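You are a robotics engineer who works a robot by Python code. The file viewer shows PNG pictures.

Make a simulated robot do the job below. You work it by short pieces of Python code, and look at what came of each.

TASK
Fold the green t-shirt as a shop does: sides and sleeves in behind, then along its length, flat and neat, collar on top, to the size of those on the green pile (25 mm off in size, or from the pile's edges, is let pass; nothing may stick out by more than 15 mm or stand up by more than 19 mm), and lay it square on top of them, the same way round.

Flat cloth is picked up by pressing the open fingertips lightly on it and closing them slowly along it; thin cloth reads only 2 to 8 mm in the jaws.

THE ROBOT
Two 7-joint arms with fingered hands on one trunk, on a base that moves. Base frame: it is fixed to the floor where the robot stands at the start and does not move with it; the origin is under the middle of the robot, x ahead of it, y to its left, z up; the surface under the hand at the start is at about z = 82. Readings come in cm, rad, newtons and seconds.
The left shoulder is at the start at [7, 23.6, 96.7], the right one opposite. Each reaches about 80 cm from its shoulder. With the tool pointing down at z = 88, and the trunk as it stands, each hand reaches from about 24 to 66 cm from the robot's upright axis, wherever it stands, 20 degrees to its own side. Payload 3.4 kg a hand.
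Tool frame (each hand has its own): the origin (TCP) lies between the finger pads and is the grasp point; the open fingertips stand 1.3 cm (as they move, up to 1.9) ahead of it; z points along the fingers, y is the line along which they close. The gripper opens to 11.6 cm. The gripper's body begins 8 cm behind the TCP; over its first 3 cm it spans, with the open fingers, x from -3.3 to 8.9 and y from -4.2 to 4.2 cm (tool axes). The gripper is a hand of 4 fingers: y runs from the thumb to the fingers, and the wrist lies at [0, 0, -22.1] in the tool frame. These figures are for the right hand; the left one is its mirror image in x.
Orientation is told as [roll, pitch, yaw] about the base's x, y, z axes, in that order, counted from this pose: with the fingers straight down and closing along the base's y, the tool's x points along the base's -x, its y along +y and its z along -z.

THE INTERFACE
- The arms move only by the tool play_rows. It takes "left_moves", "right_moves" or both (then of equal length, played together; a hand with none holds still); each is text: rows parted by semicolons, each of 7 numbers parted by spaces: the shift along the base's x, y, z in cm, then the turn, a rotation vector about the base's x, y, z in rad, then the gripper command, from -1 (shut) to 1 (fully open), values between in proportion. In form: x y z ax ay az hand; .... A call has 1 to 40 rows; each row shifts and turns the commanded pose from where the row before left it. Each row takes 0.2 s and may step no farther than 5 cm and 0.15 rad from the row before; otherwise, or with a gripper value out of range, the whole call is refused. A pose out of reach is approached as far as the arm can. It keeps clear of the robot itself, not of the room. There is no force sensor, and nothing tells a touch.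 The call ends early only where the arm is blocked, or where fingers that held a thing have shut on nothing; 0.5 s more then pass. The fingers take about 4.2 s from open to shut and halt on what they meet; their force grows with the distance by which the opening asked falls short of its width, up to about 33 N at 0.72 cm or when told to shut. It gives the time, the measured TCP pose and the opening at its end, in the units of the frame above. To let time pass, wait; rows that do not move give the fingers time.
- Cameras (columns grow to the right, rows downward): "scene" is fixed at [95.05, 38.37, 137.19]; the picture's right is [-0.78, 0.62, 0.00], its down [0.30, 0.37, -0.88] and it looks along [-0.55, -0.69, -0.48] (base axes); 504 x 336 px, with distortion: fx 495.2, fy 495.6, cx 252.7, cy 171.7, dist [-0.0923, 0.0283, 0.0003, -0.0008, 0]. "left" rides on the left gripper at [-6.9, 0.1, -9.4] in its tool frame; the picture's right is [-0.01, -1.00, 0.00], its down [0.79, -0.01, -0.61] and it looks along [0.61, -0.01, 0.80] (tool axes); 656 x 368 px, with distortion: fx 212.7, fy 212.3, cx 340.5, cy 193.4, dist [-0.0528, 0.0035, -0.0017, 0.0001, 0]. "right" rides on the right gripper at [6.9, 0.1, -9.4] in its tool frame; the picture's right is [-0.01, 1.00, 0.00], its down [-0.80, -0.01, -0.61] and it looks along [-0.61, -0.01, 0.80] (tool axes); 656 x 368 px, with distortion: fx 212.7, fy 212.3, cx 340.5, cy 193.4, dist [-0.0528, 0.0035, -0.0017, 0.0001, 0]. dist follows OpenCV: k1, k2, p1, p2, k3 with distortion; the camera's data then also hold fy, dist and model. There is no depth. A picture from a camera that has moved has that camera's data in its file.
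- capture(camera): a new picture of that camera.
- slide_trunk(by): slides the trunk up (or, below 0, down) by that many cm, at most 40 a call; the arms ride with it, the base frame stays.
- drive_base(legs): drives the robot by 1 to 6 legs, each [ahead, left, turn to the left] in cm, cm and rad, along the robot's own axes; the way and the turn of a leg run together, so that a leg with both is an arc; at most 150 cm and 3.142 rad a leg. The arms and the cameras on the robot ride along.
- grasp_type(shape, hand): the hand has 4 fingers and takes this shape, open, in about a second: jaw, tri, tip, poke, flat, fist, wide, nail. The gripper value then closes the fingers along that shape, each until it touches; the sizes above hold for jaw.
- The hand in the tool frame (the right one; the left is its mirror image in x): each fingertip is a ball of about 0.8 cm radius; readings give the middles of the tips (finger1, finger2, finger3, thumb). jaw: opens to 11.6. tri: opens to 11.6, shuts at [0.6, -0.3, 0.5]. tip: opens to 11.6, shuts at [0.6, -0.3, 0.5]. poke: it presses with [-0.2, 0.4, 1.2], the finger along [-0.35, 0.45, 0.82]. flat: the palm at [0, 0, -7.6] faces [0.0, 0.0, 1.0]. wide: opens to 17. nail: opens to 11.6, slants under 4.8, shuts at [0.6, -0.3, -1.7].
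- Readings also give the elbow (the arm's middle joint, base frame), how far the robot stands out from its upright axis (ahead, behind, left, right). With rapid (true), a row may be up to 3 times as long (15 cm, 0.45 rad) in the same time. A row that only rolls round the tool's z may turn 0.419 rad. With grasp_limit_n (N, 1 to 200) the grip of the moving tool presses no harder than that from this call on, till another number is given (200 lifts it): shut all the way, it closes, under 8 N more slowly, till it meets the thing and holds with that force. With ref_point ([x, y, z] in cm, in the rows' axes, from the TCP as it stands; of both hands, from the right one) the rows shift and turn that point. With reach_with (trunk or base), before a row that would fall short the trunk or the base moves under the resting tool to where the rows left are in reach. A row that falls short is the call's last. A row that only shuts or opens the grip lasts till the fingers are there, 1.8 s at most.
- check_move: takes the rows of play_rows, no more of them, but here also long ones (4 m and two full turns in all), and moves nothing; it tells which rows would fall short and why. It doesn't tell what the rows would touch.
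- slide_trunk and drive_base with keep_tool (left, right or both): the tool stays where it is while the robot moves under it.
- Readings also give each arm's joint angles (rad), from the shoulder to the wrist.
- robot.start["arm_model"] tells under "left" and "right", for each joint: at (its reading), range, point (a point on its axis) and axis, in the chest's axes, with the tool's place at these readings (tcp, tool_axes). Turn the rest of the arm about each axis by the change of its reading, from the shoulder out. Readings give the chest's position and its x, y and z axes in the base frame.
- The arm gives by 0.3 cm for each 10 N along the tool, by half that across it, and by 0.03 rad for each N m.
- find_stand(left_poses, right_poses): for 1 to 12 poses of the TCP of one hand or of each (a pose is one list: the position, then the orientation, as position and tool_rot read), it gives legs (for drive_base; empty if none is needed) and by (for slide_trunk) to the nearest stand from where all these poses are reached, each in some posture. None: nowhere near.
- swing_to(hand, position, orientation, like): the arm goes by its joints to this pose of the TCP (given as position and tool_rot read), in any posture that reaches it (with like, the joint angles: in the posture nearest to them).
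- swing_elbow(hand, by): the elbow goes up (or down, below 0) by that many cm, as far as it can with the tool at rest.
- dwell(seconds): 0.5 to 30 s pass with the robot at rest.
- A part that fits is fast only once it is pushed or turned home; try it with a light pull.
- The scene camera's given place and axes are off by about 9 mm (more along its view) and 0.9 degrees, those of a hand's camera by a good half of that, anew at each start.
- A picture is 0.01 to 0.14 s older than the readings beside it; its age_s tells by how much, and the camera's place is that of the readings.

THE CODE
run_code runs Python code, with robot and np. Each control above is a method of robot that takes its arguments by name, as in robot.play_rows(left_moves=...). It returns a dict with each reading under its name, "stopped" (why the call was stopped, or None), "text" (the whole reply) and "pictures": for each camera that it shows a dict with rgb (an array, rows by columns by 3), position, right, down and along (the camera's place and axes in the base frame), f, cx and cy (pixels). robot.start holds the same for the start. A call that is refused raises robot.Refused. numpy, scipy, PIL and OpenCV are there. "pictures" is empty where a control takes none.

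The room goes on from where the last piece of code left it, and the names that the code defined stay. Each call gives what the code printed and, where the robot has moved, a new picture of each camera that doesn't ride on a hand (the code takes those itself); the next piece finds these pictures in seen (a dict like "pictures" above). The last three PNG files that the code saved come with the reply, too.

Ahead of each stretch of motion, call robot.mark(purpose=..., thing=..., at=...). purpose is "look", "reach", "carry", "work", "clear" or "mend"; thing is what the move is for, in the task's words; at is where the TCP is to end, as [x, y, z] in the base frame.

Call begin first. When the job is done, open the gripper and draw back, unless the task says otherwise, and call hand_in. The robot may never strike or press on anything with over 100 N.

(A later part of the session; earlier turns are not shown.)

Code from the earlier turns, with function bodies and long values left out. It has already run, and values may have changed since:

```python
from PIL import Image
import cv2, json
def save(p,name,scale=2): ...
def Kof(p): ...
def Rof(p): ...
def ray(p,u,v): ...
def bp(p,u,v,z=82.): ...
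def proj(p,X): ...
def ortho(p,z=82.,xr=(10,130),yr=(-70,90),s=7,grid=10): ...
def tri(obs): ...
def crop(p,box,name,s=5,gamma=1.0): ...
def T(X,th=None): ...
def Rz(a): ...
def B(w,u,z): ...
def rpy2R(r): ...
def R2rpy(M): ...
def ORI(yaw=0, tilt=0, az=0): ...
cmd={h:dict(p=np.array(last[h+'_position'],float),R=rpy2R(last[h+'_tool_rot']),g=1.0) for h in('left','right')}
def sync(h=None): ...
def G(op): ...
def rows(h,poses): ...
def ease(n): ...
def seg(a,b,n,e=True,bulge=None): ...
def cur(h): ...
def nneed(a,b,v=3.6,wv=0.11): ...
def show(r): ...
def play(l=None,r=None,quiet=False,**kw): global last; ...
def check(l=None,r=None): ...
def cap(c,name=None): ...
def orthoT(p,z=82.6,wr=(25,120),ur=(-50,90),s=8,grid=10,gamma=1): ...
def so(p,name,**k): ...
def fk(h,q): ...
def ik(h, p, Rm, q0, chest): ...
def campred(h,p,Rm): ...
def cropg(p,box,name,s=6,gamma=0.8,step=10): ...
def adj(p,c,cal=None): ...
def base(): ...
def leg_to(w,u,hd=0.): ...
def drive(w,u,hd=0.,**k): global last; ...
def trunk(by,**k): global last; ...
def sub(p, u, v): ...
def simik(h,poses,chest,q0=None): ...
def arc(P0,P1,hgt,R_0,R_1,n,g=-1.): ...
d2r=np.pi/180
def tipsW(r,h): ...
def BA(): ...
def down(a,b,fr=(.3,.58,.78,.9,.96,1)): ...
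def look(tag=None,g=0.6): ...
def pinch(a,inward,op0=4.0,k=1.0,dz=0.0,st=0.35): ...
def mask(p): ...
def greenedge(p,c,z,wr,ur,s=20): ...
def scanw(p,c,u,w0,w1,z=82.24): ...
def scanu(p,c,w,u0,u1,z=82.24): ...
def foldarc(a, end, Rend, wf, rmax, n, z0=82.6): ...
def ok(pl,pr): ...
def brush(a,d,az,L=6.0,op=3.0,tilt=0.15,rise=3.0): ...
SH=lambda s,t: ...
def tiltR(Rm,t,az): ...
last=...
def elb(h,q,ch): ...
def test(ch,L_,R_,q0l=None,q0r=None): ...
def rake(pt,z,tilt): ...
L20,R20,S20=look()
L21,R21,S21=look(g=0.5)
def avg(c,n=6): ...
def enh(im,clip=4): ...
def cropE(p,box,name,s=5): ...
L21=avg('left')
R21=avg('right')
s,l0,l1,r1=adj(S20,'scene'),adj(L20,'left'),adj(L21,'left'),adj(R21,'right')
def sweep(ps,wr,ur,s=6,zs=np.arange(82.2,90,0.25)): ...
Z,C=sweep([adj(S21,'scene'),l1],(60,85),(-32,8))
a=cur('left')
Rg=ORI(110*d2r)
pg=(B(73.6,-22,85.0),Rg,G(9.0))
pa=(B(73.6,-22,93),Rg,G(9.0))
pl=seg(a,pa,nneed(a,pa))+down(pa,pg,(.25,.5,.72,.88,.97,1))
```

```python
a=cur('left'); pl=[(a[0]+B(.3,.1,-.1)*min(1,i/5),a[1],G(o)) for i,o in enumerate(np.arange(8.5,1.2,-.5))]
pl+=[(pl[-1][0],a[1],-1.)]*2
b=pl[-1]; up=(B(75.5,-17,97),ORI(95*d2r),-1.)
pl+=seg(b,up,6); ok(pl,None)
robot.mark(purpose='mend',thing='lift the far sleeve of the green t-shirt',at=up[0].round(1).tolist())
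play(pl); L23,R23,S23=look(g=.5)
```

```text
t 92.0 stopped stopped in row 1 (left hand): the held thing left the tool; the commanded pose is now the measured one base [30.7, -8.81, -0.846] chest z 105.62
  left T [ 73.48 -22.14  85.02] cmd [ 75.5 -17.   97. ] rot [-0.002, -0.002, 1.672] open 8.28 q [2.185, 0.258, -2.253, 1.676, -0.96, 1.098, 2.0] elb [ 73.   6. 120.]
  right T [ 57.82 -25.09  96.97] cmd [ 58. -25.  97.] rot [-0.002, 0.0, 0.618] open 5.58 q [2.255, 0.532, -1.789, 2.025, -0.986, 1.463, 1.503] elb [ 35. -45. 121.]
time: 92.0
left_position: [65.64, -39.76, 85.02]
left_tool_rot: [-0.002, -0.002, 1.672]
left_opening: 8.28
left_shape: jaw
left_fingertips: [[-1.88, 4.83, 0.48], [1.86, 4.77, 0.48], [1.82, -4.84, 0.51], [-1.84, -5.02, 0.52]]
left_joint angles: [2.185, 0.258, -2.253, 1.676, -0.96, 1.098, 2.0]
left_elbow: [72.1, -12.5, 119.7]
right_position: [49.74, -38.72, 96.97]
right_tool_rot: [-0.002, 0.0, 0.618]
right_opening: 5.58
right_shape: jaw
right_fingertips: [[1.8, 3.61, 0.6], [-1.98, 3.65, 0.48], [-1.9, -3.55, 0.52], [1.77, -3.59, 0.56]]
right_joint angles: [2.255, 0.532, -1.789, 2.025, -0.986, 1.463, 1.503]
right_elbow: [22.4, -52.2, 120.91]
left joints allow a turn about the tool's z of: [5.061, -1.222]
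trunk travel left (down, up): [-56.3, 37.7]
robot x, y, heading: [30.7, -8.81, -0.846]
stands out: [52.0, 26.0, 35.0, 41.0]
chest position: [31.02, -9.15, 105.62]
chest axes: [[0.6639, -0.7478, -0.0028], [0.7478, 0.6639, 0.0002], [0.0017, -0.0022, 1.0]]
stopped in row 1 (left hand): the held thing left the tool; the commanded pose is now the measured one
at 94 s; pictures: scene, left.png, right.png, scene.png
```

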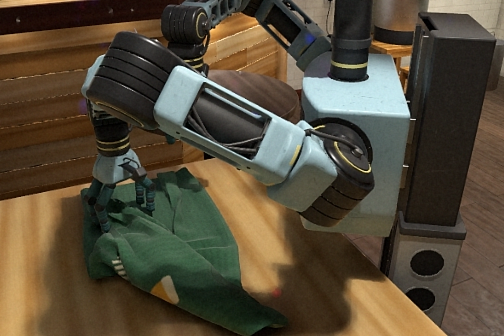

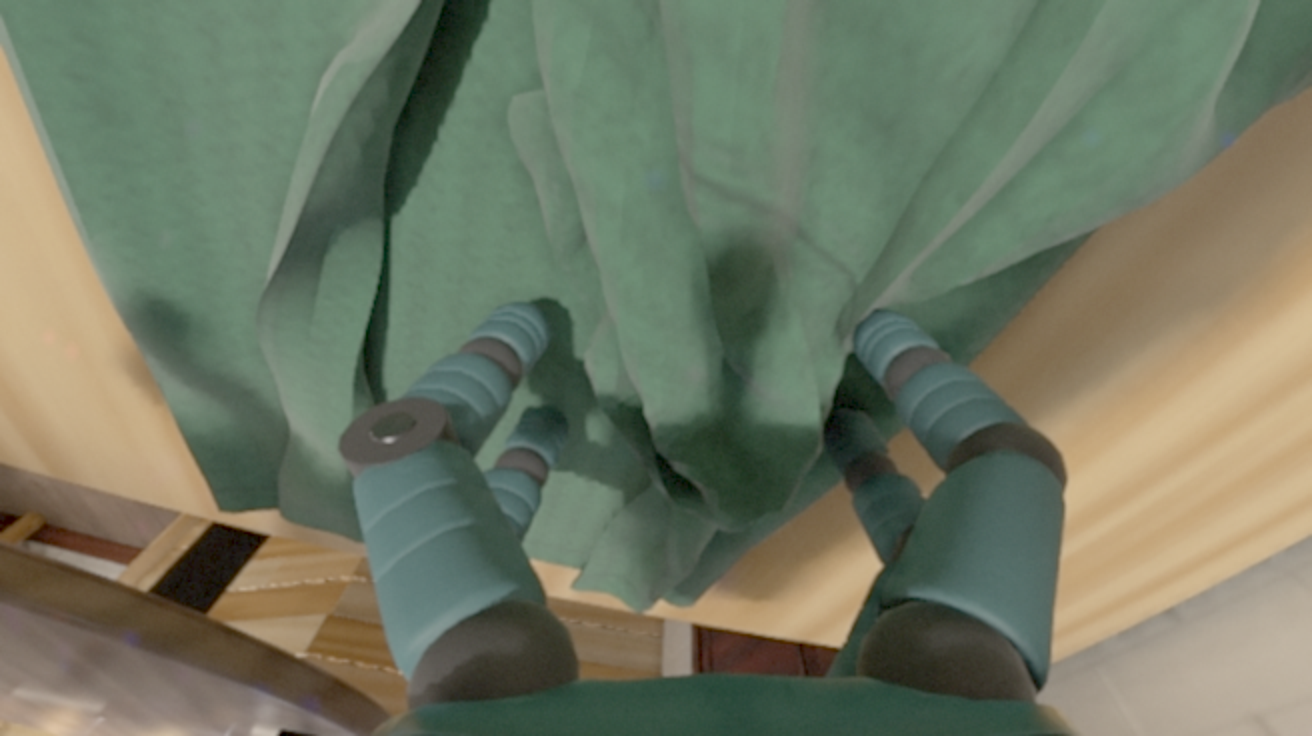

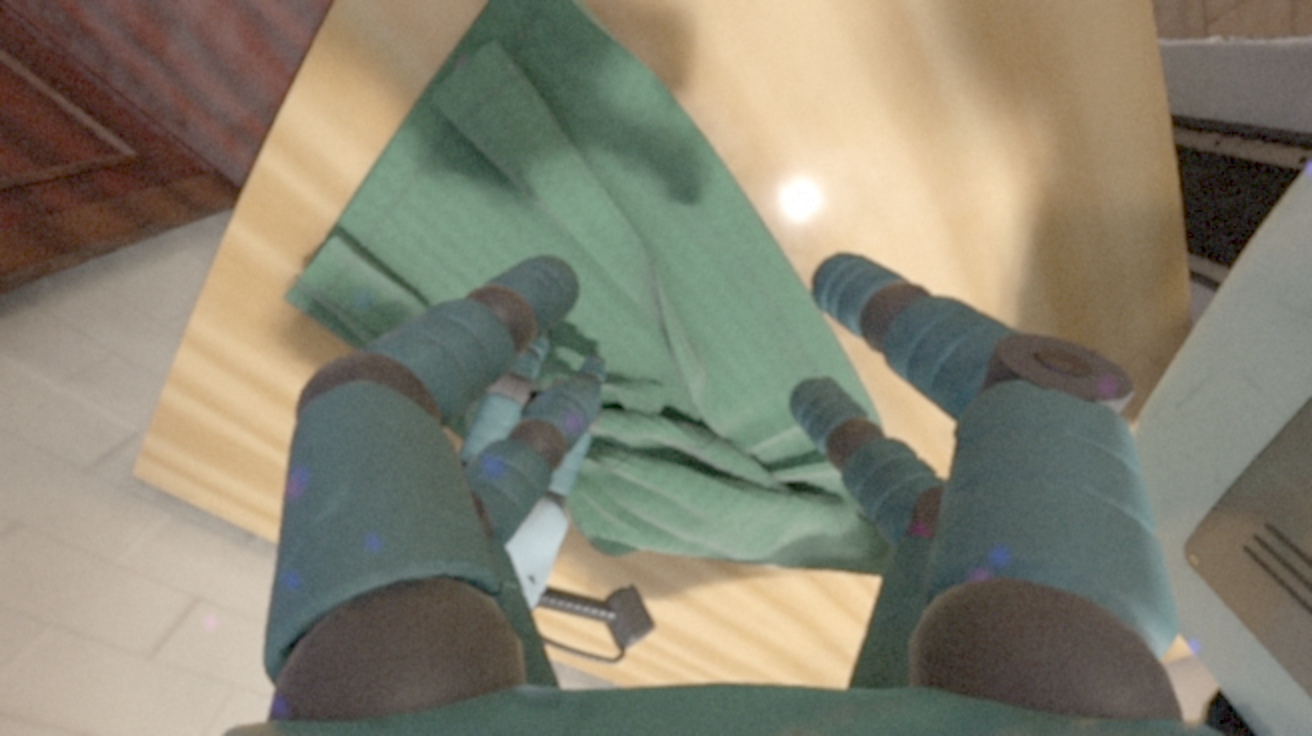

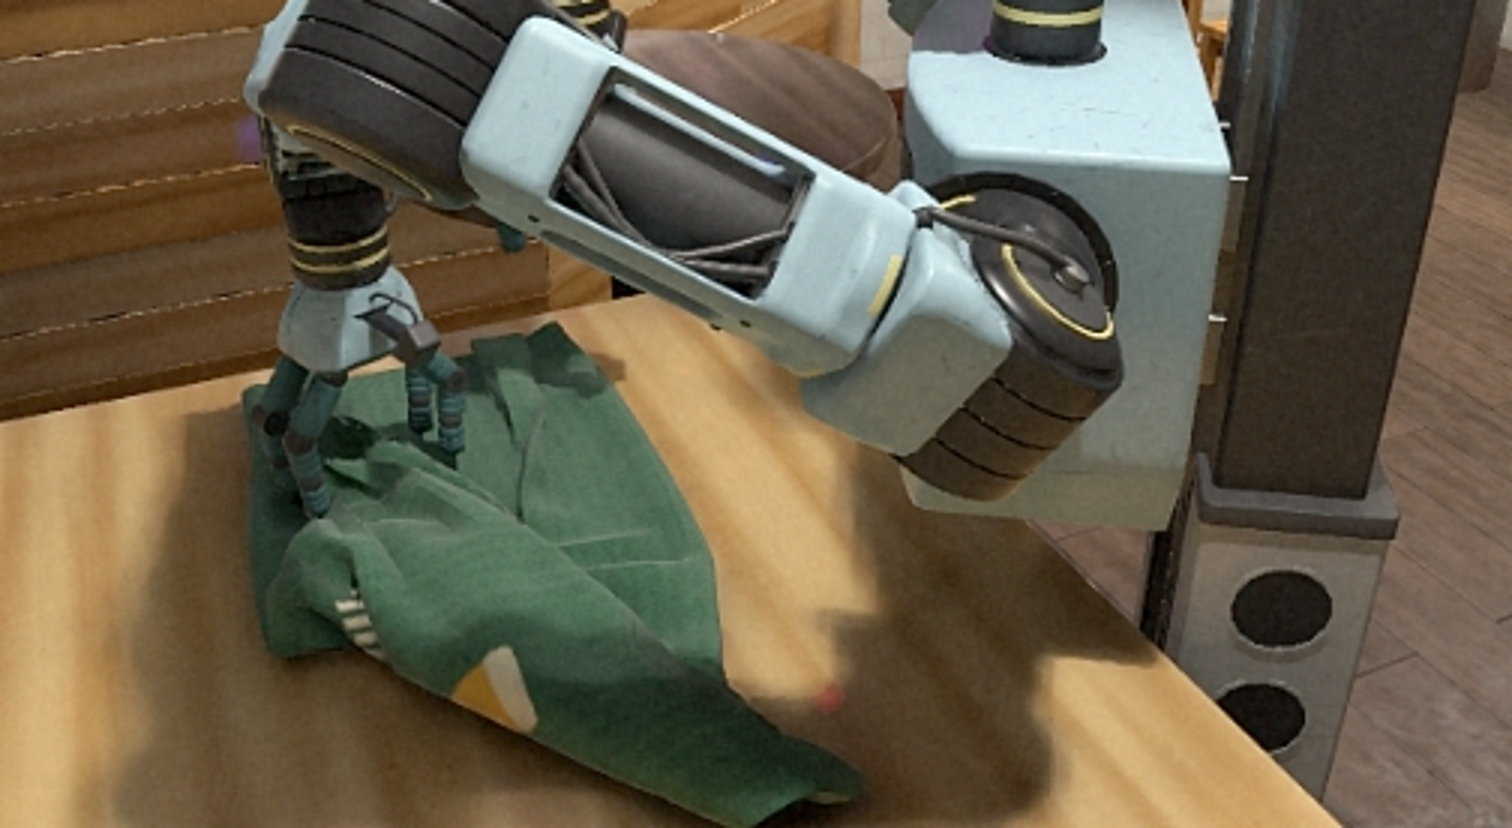

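```python
def play(l=None,r=None,quiet=False,**kw):
    global last
    a={}
    if l: a['left_moves']=rows('left',l)
    if r: a['right_moves']=rows('right',r)
    res=robot.play_rows(**a,**kw); last=res
    for h,s in(('left',l),('right',r)):
        if s: cmd[h].update(p=s[-1][0].copy(),R=s[-1][1].copy(),g=s[-1][2])
    if res['stopped']: sync()
    if not quiet: show(res)
    return res
sync()
a=cur('left'); pl=[(a[0]+B(.2,.1,-.1)*min(1,i/5),a[1],G(o)) for i,o in enumerate(np.arange(7.7,1.2,-.5))]
pl+=[(pl[-1][0],a[1],-1.)]*2
b=pl[-1]; pl+=seg(b,up,6)
play(pl); L23,R23,S23=look(g=.5)
```

```text
t 104.1 stopped None base [30.7, -8.81, -0.846] chest z 105.62
  left T [ 75.47 -16.99  96.99] cmd [ 75.5 -17.   97. ] rot [0.002, -0.002, 1.407] open 1.34 q [2.377, 0.492, -2.133, 1.721, -0.894, 1.396, 1.642] elb [ 73.  13. 123.]
  right T [ 57.84 -25.09  96.97] cmd [ 57.82 -25.09  96.97] rot [-0.002, 0.002, 0.618] open 5.58 q [2.255, 0.532, -1.791, 2.025, -0.986, 1.463, 1.501] elb [ 35. -45. 121.]
at 105 s; pictures: scene, left.png, right.png, scene.png
```

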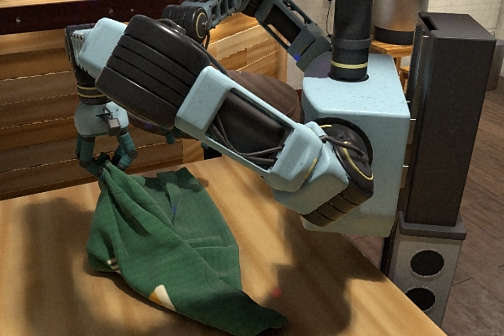

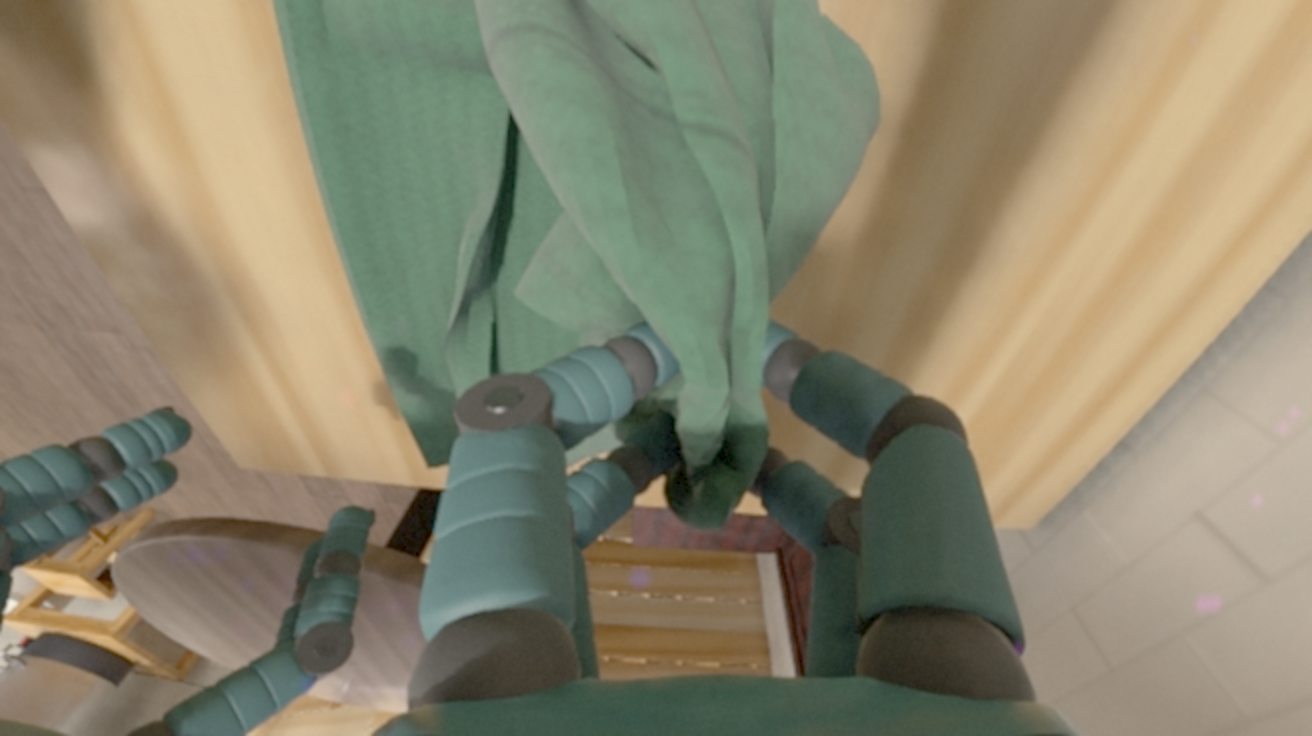

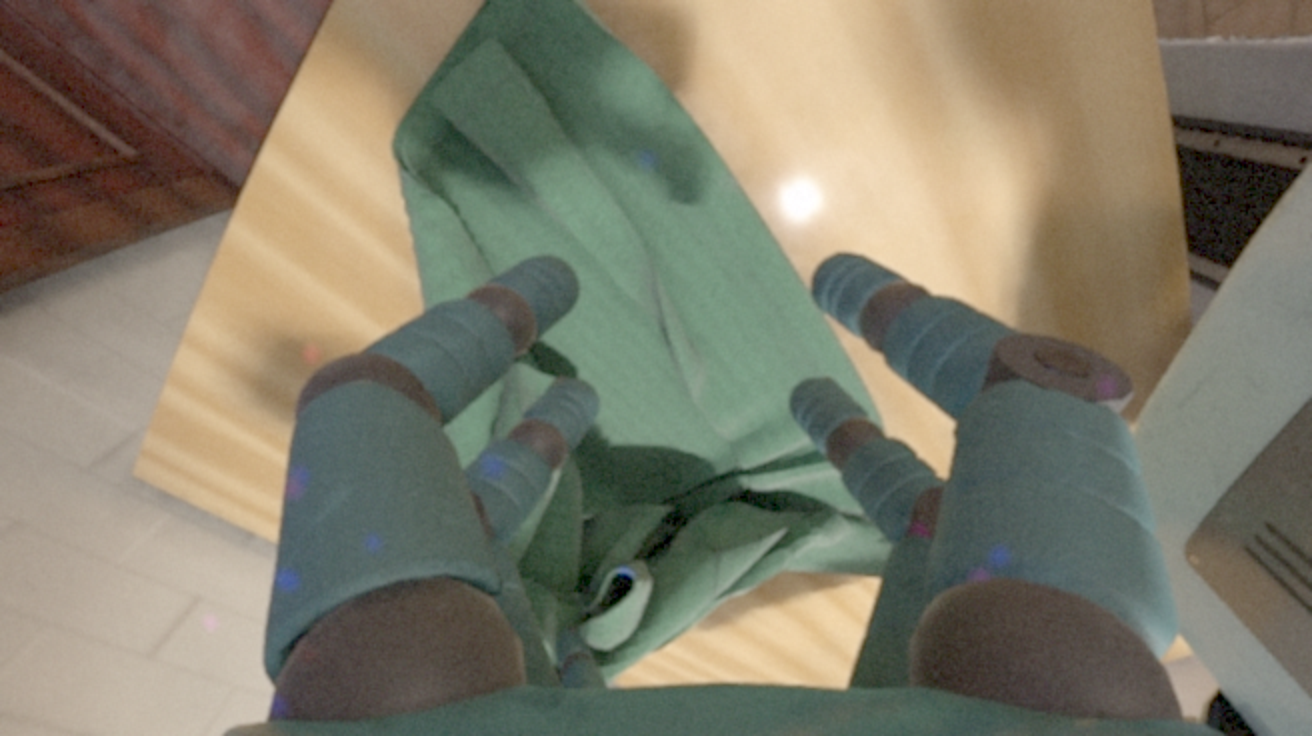

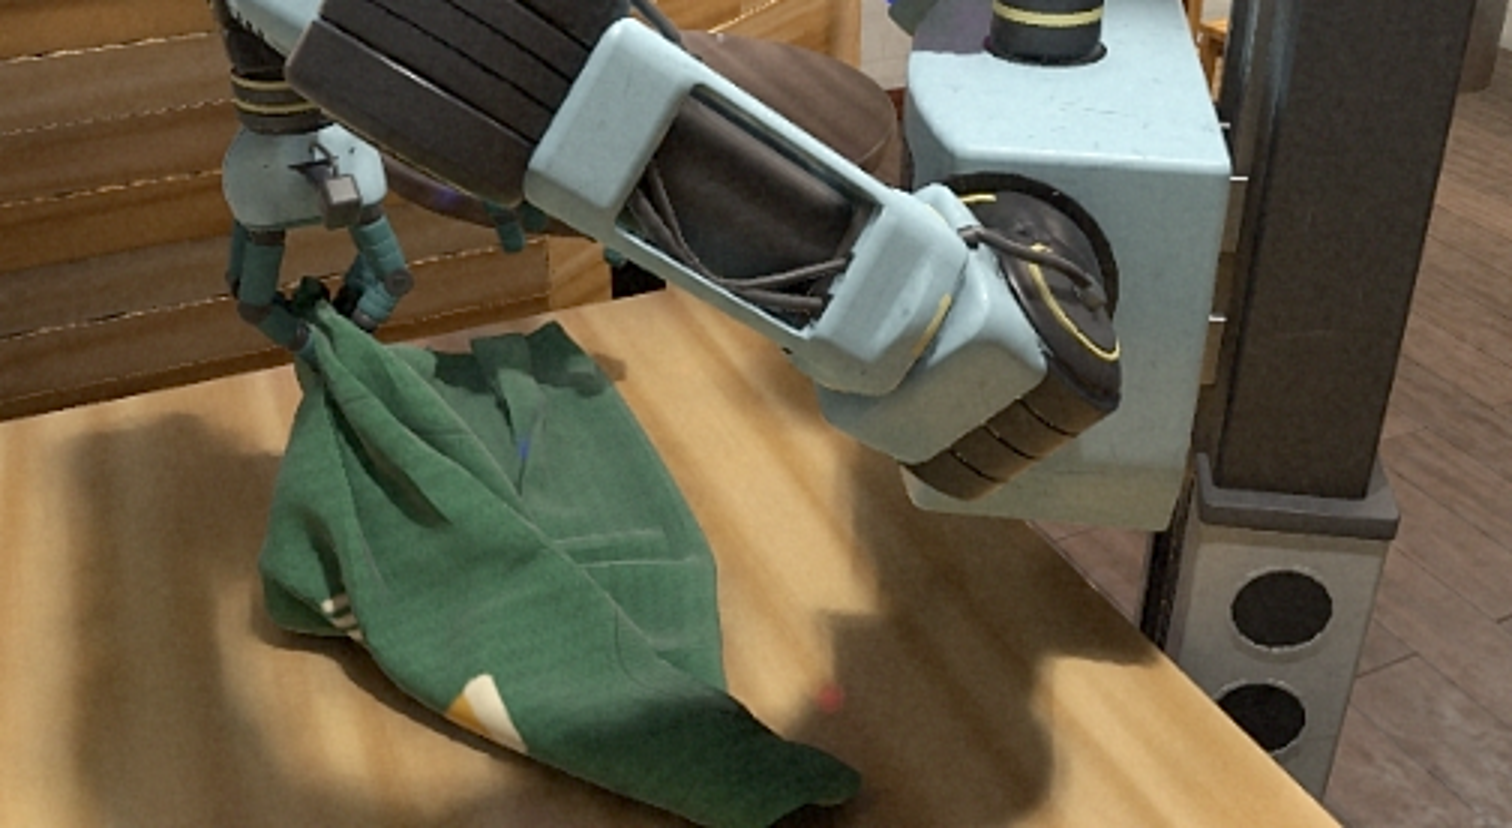

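```python
L23=avg('left',4); R23=avg('right',4)
cropE(R23,(180,30,460,345),'a.png',4); cropE(L23,(130,0,460,280),'b.png',4); cropE(S23,(70,130,300,336),'c.png',5)
```

```text
at 105 s; pictures: a.png, b.png, c.png
```

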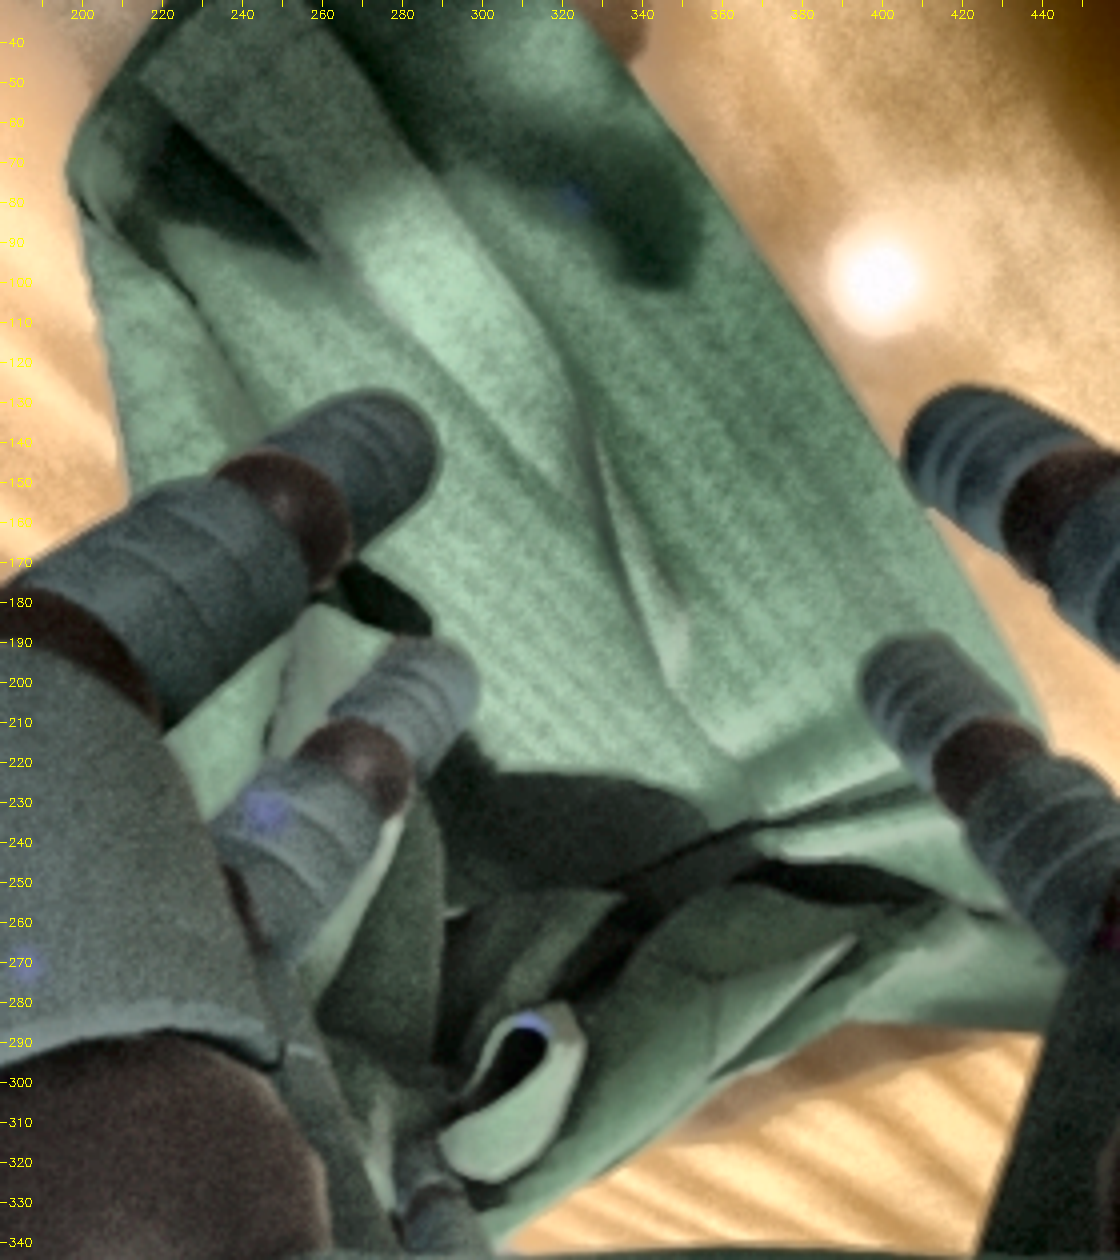

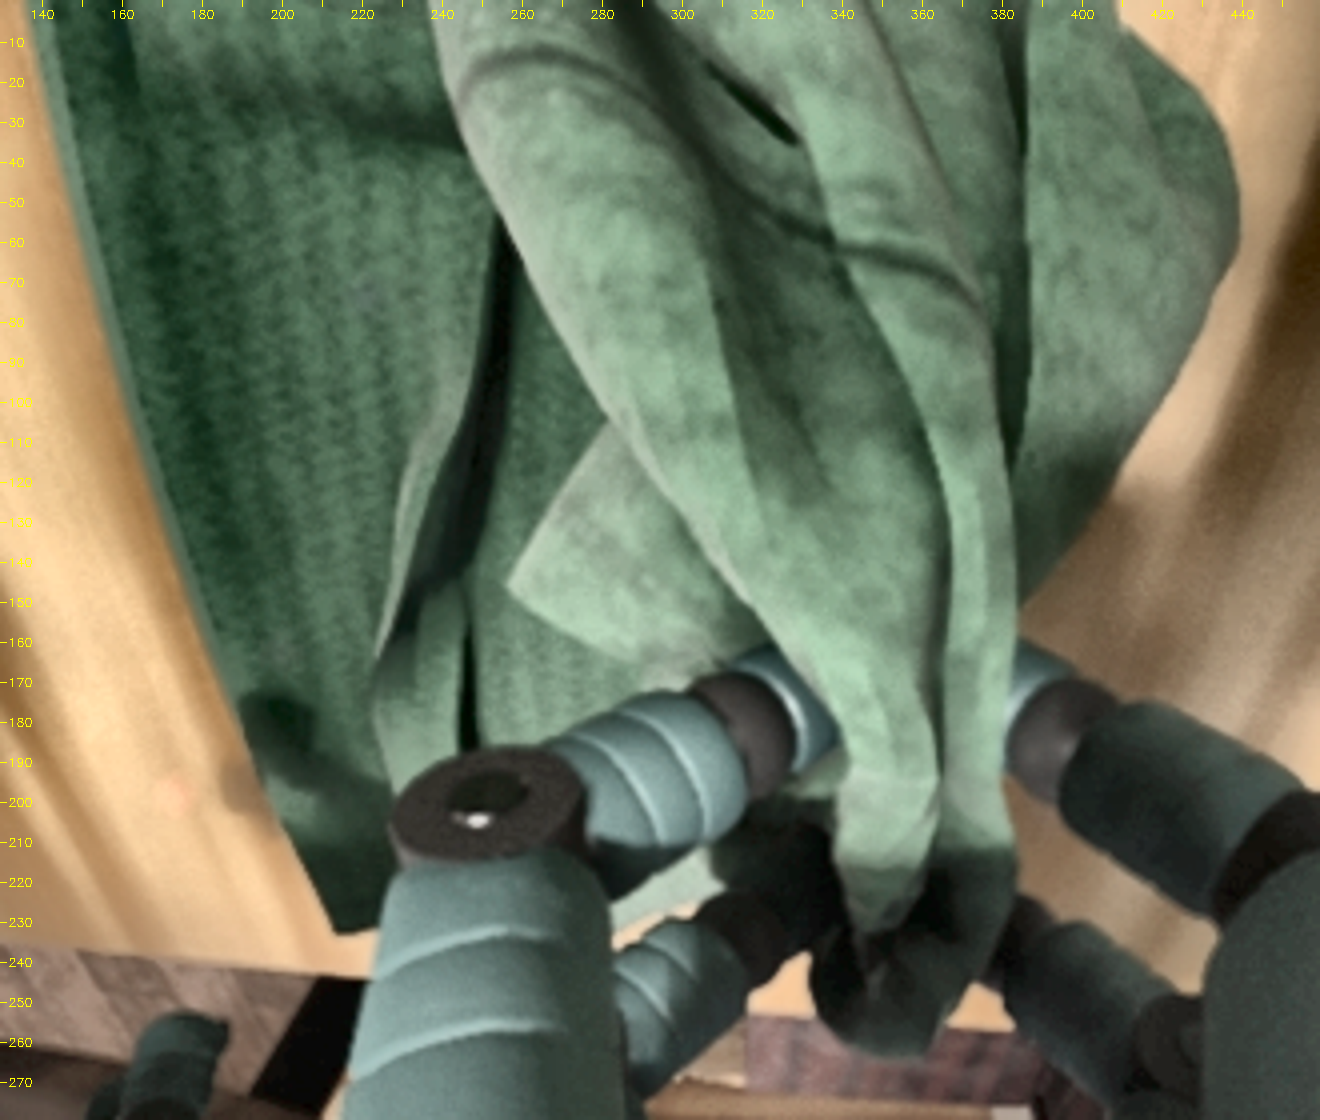

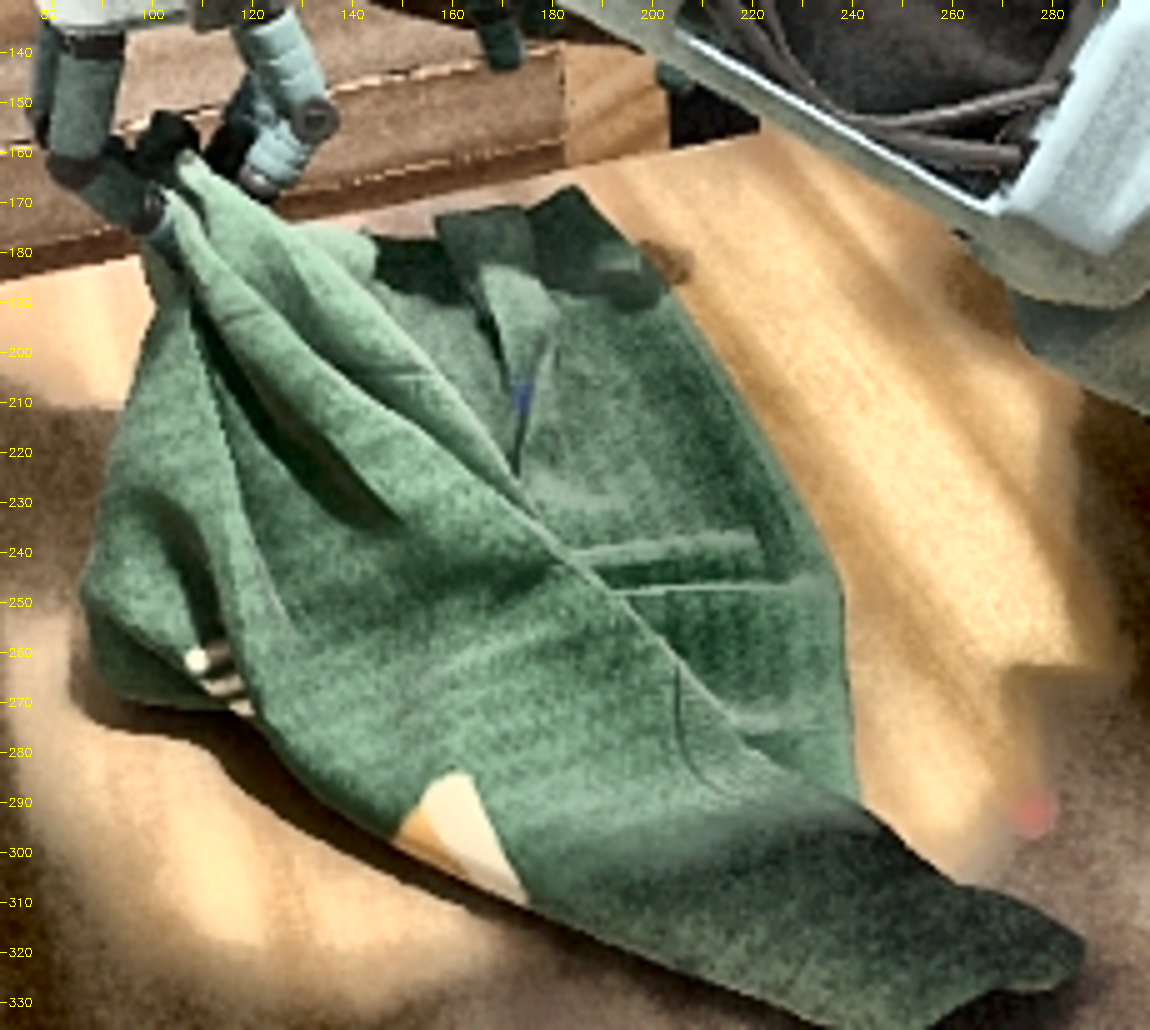

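```python
a=cur('left'); e=(B(91.5,-17,88.5),ORI(88*d2r),-1.)
pl=seg(a,e,9,bulge=B(2,0,3)); ok(pl,None)
robot.mark(purpose='mend',thing='open out the far side of the green t-shirt',at=e[0].round(1).tolist())
play(pl); L24,R24,S24=look(g=.5)
```

```text
t 107.0 stopped None base [30.7, -8.81, -0.846] chest z 105.68
  left T [ 91.52 -16.92  88.47] cmd [ 91.5 -17.   88.5] rot [0.002, 0.002, 1.283] open 1.34 q [1.997, 0.459, -2.155, 1.171, -1.065, 1.389, 1.108] elb [ 77.  10. 115.]
  right T [ 57.82 -25.05  96.97] cmd [ 57.82 -25.09  96.97] rot [-0.002, 0.002, 0.618] open 5.58 q [2.255, 0.532, -1.791, 2.026, -0.986, 1.461, 1.503] elb [ 35. -45. 121.]
at 109 s; pictures: scene, left.png, right.png, scene.png
```

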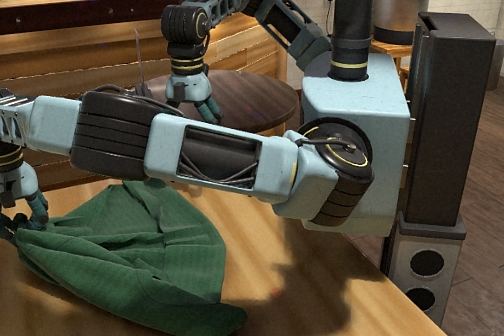

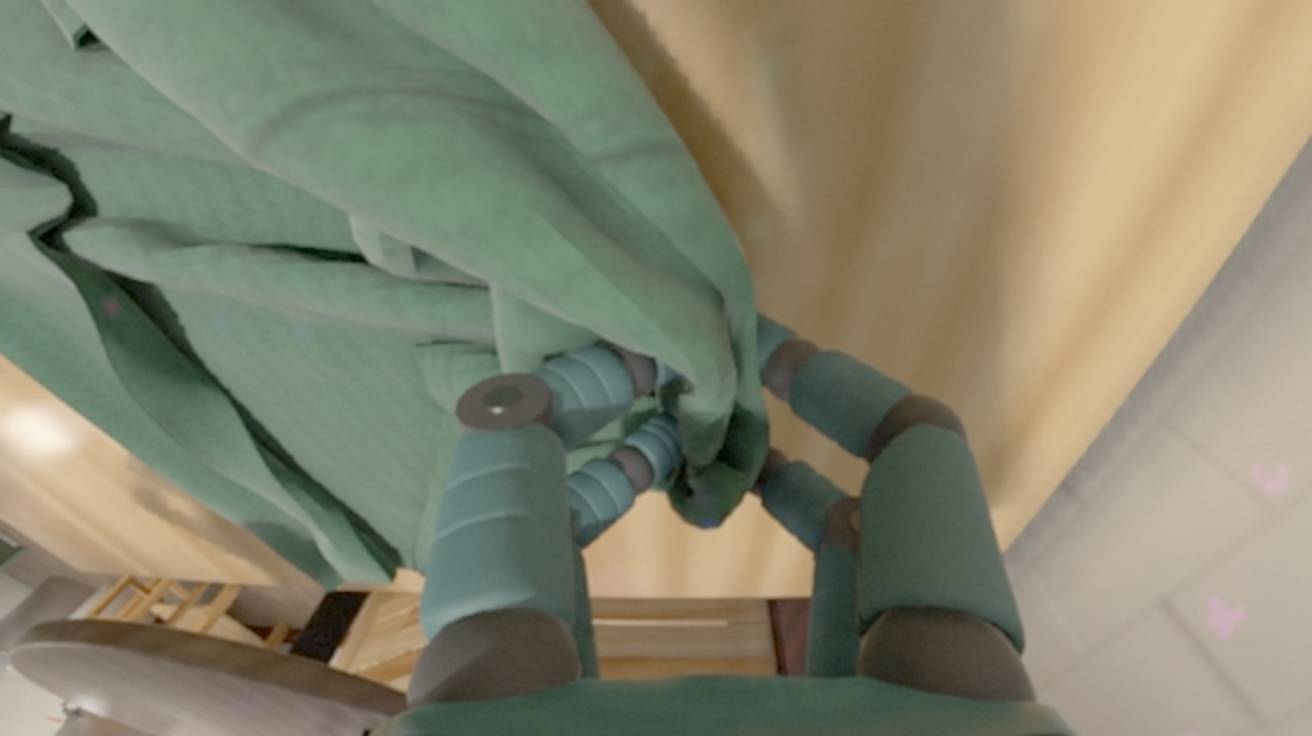

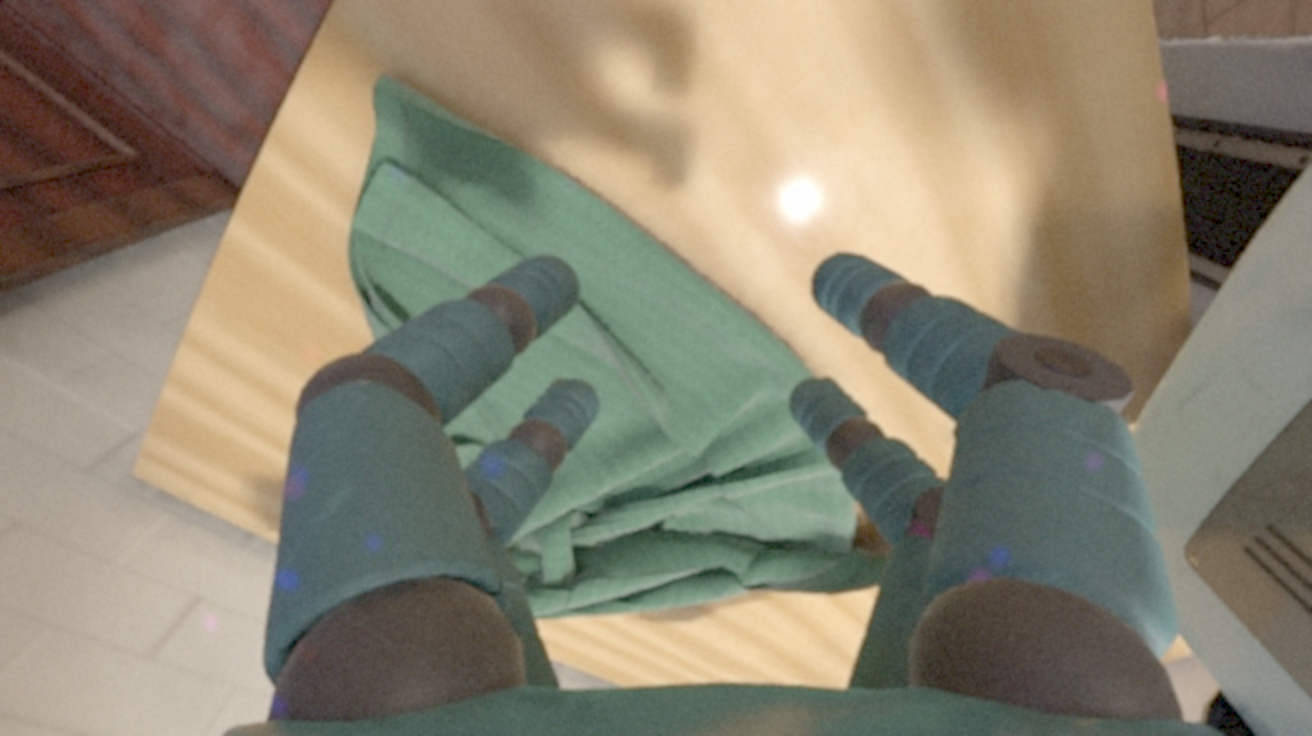

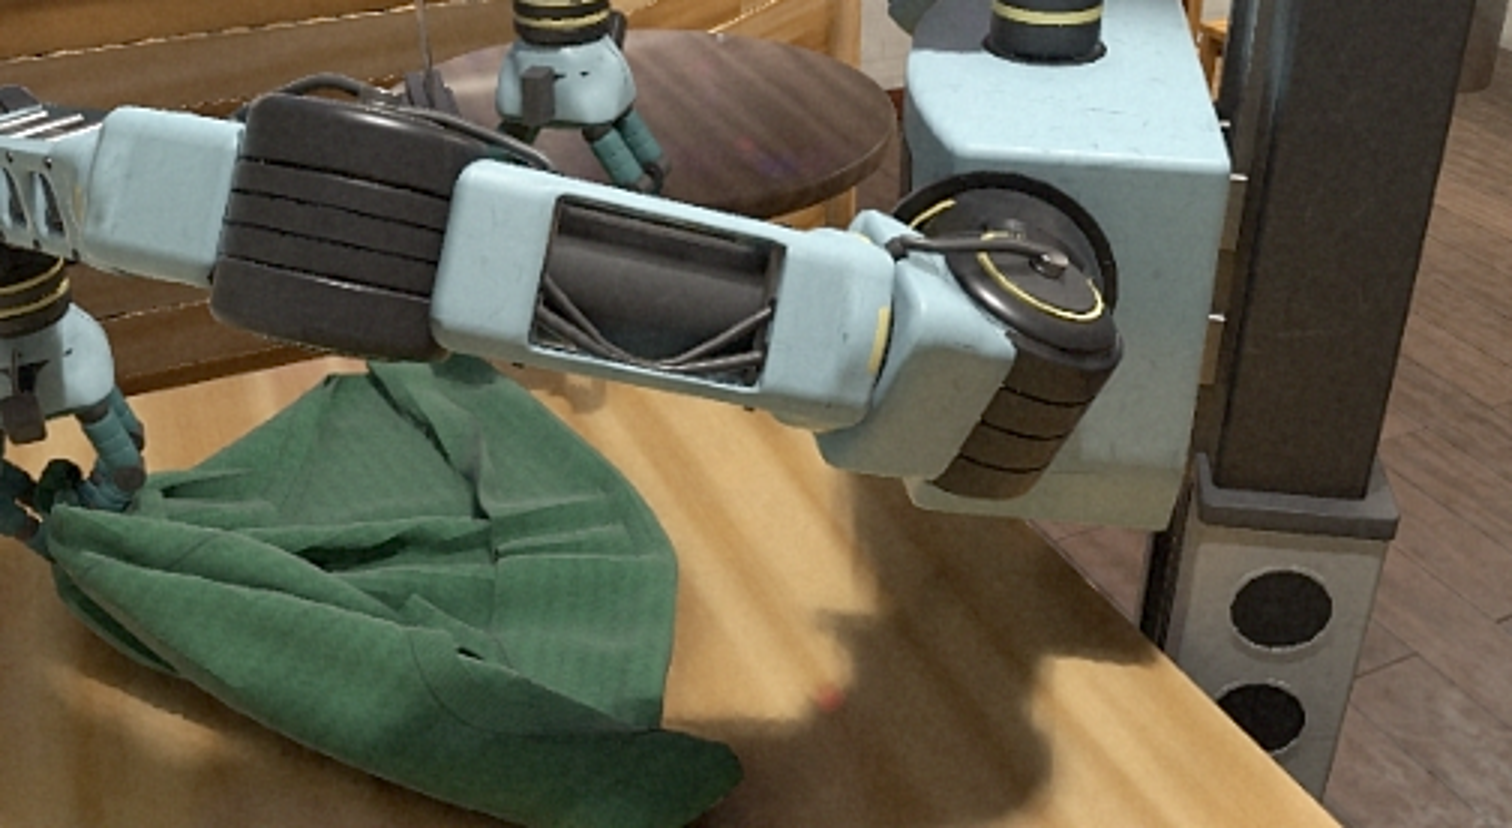

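```python
a=cur('left'); pl=[(a[0],a[1],G(1.5))]*2+[(a[0]+B(0.3,1.0,1.2)*i,a[1],G(1.5)) for i in(1,2)]
robot.mark(purpose='mend',thing='let the far flap of the green t-shirt drop',at=pl[-1][0].round(1).tolist())
play(pl); print(last['left_fingertips']); L25,R25,S25=look(g=.5)
```

```text
t 110.3 stopped None base [30.71, -8.81, -0.846] chest z 105.67
  left T [ 92.11 -14.99  90.87] cmd [ 92.1 -15.   90.9] rot [-0.002, 0.003, 1.281] open 1.39 q [2.051, 0.517, -2.152, 1.204, -1.065, 1.433, 1.086] elb [ 76.  11. 116.]
  right T [ 57.85 -25.04  96.98] cmd [ 57.82 -25.09  96.97] rot [-0.002, 0.002, 0.618] open 5.58 q [2.255, 0.532, -1.791, 2.026, -0.986, 1.461, 1.503] elb [ 35. -45. 121.]
[[-1.93, 1.64, 0.49], [1.87, 1.69, 0.43], [1.88, -1.6, 0.52], [-1.85, -1.56, 0.55]]
at 111 s; pictures: scene, left.png, right.png, scene.png
```

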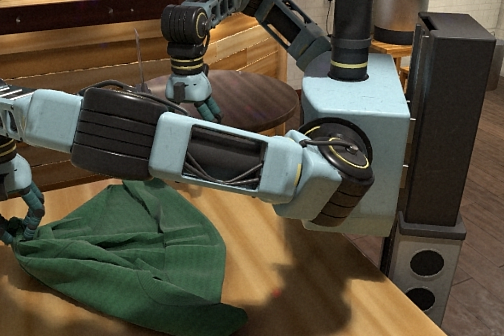

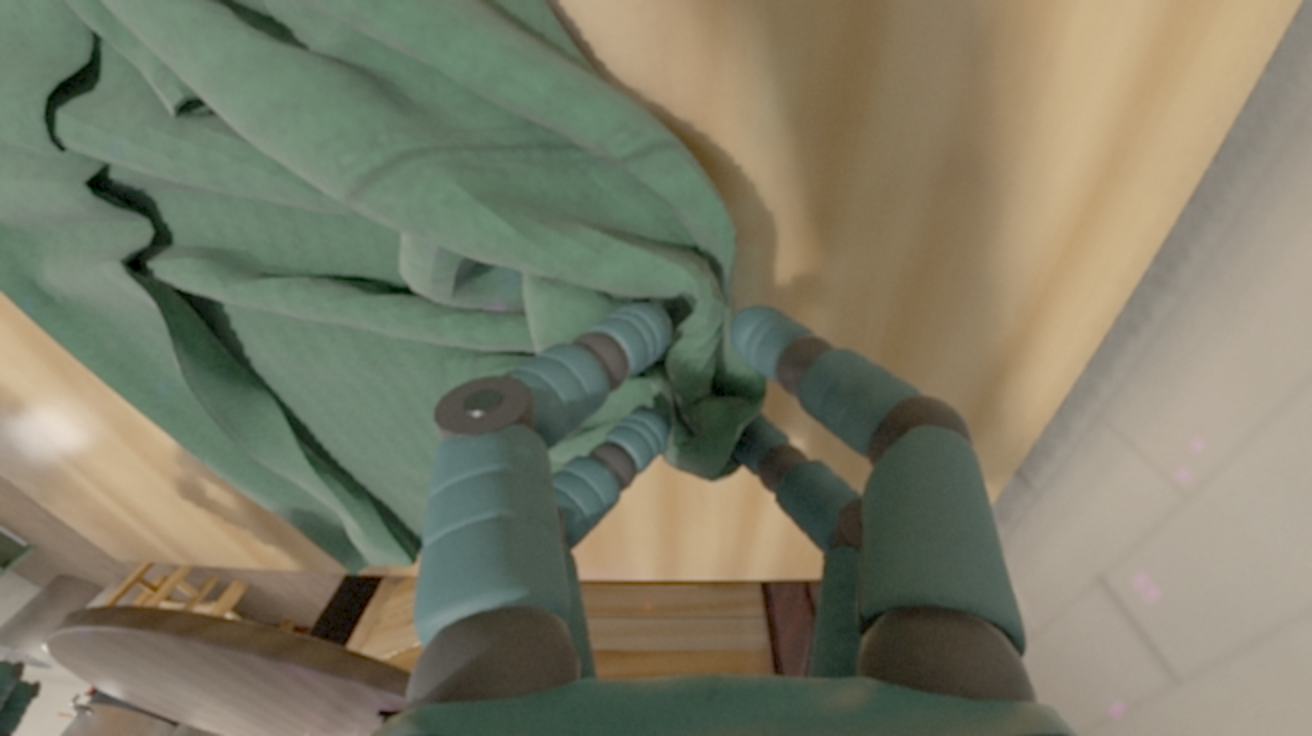

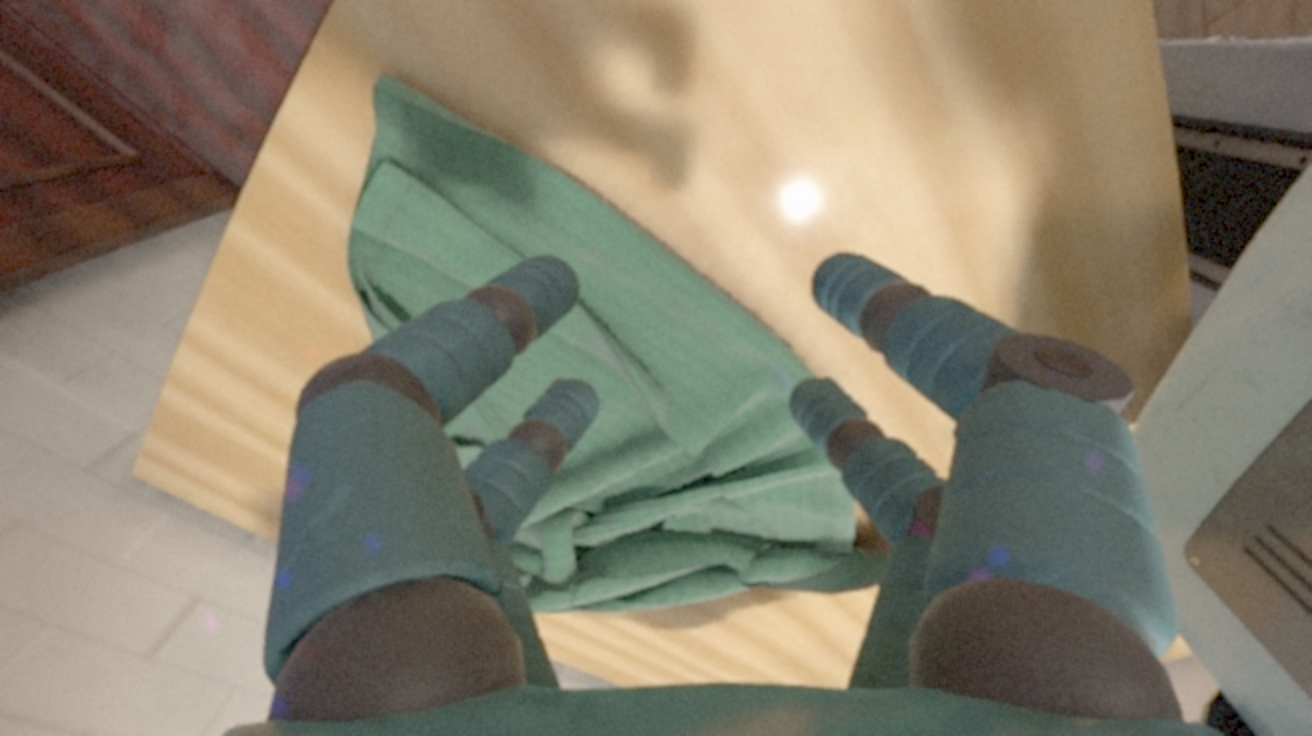

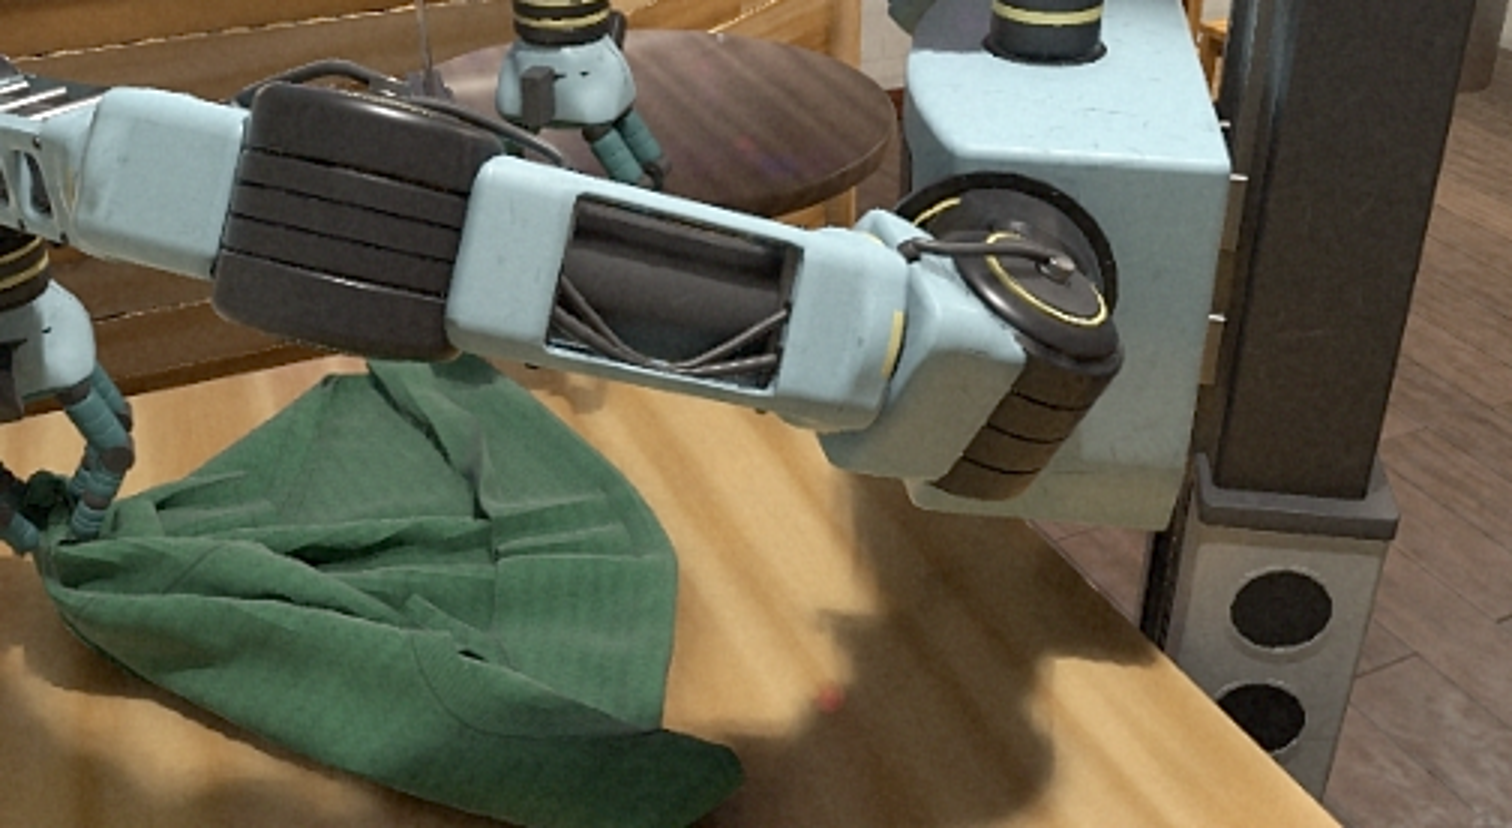

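```python
a=cur('left'); pl=[(a[0],a[1],-1.)]*2; e=(B(94,-7,96),ORI(75*d2r),-1.)
pl+=seg(pl[-1],e,5); ok(pl,None)
robot.mark(purpose='mend',thing='draw the far sleeve of the green t-shirt back',at=e[0].round(1).tolist())
play(pl); print(last['left_fingertips']); L26,R26,S26=look(g=.5)
```

```text
t 113.9 stopped None base [30.7, -8.81, -0.846] chest z 105.67
  left T [94.01 -6.98 95.95] cmd [94. -7. 96.] rot [-0.003, 0.0, 1.056] open 0.0 q [2.182, 0.737, -2.136, 1.309, -1.121, 1.567, 0.773] elb [ 76.  18. 117.]
  right T [ 57.87 -25.04  96.97] cmd [ 57.82 -25.09  96.97] rot [-0.002, 0.002, 0.618] open 5.58 q [2.253, 0.532, -1.791, 2.025, -0.988, 1.461, 1.503] elb [ 35. -45. 121.]
[[-1.95, 0.67, 0.63], [1.92, 0.93, 0.54], [1.89, -0.65, 0.61], [-1.88, -0.19, 0.39]]
at 116 s; pictures: scene, left.png, right.png, scene.png
```

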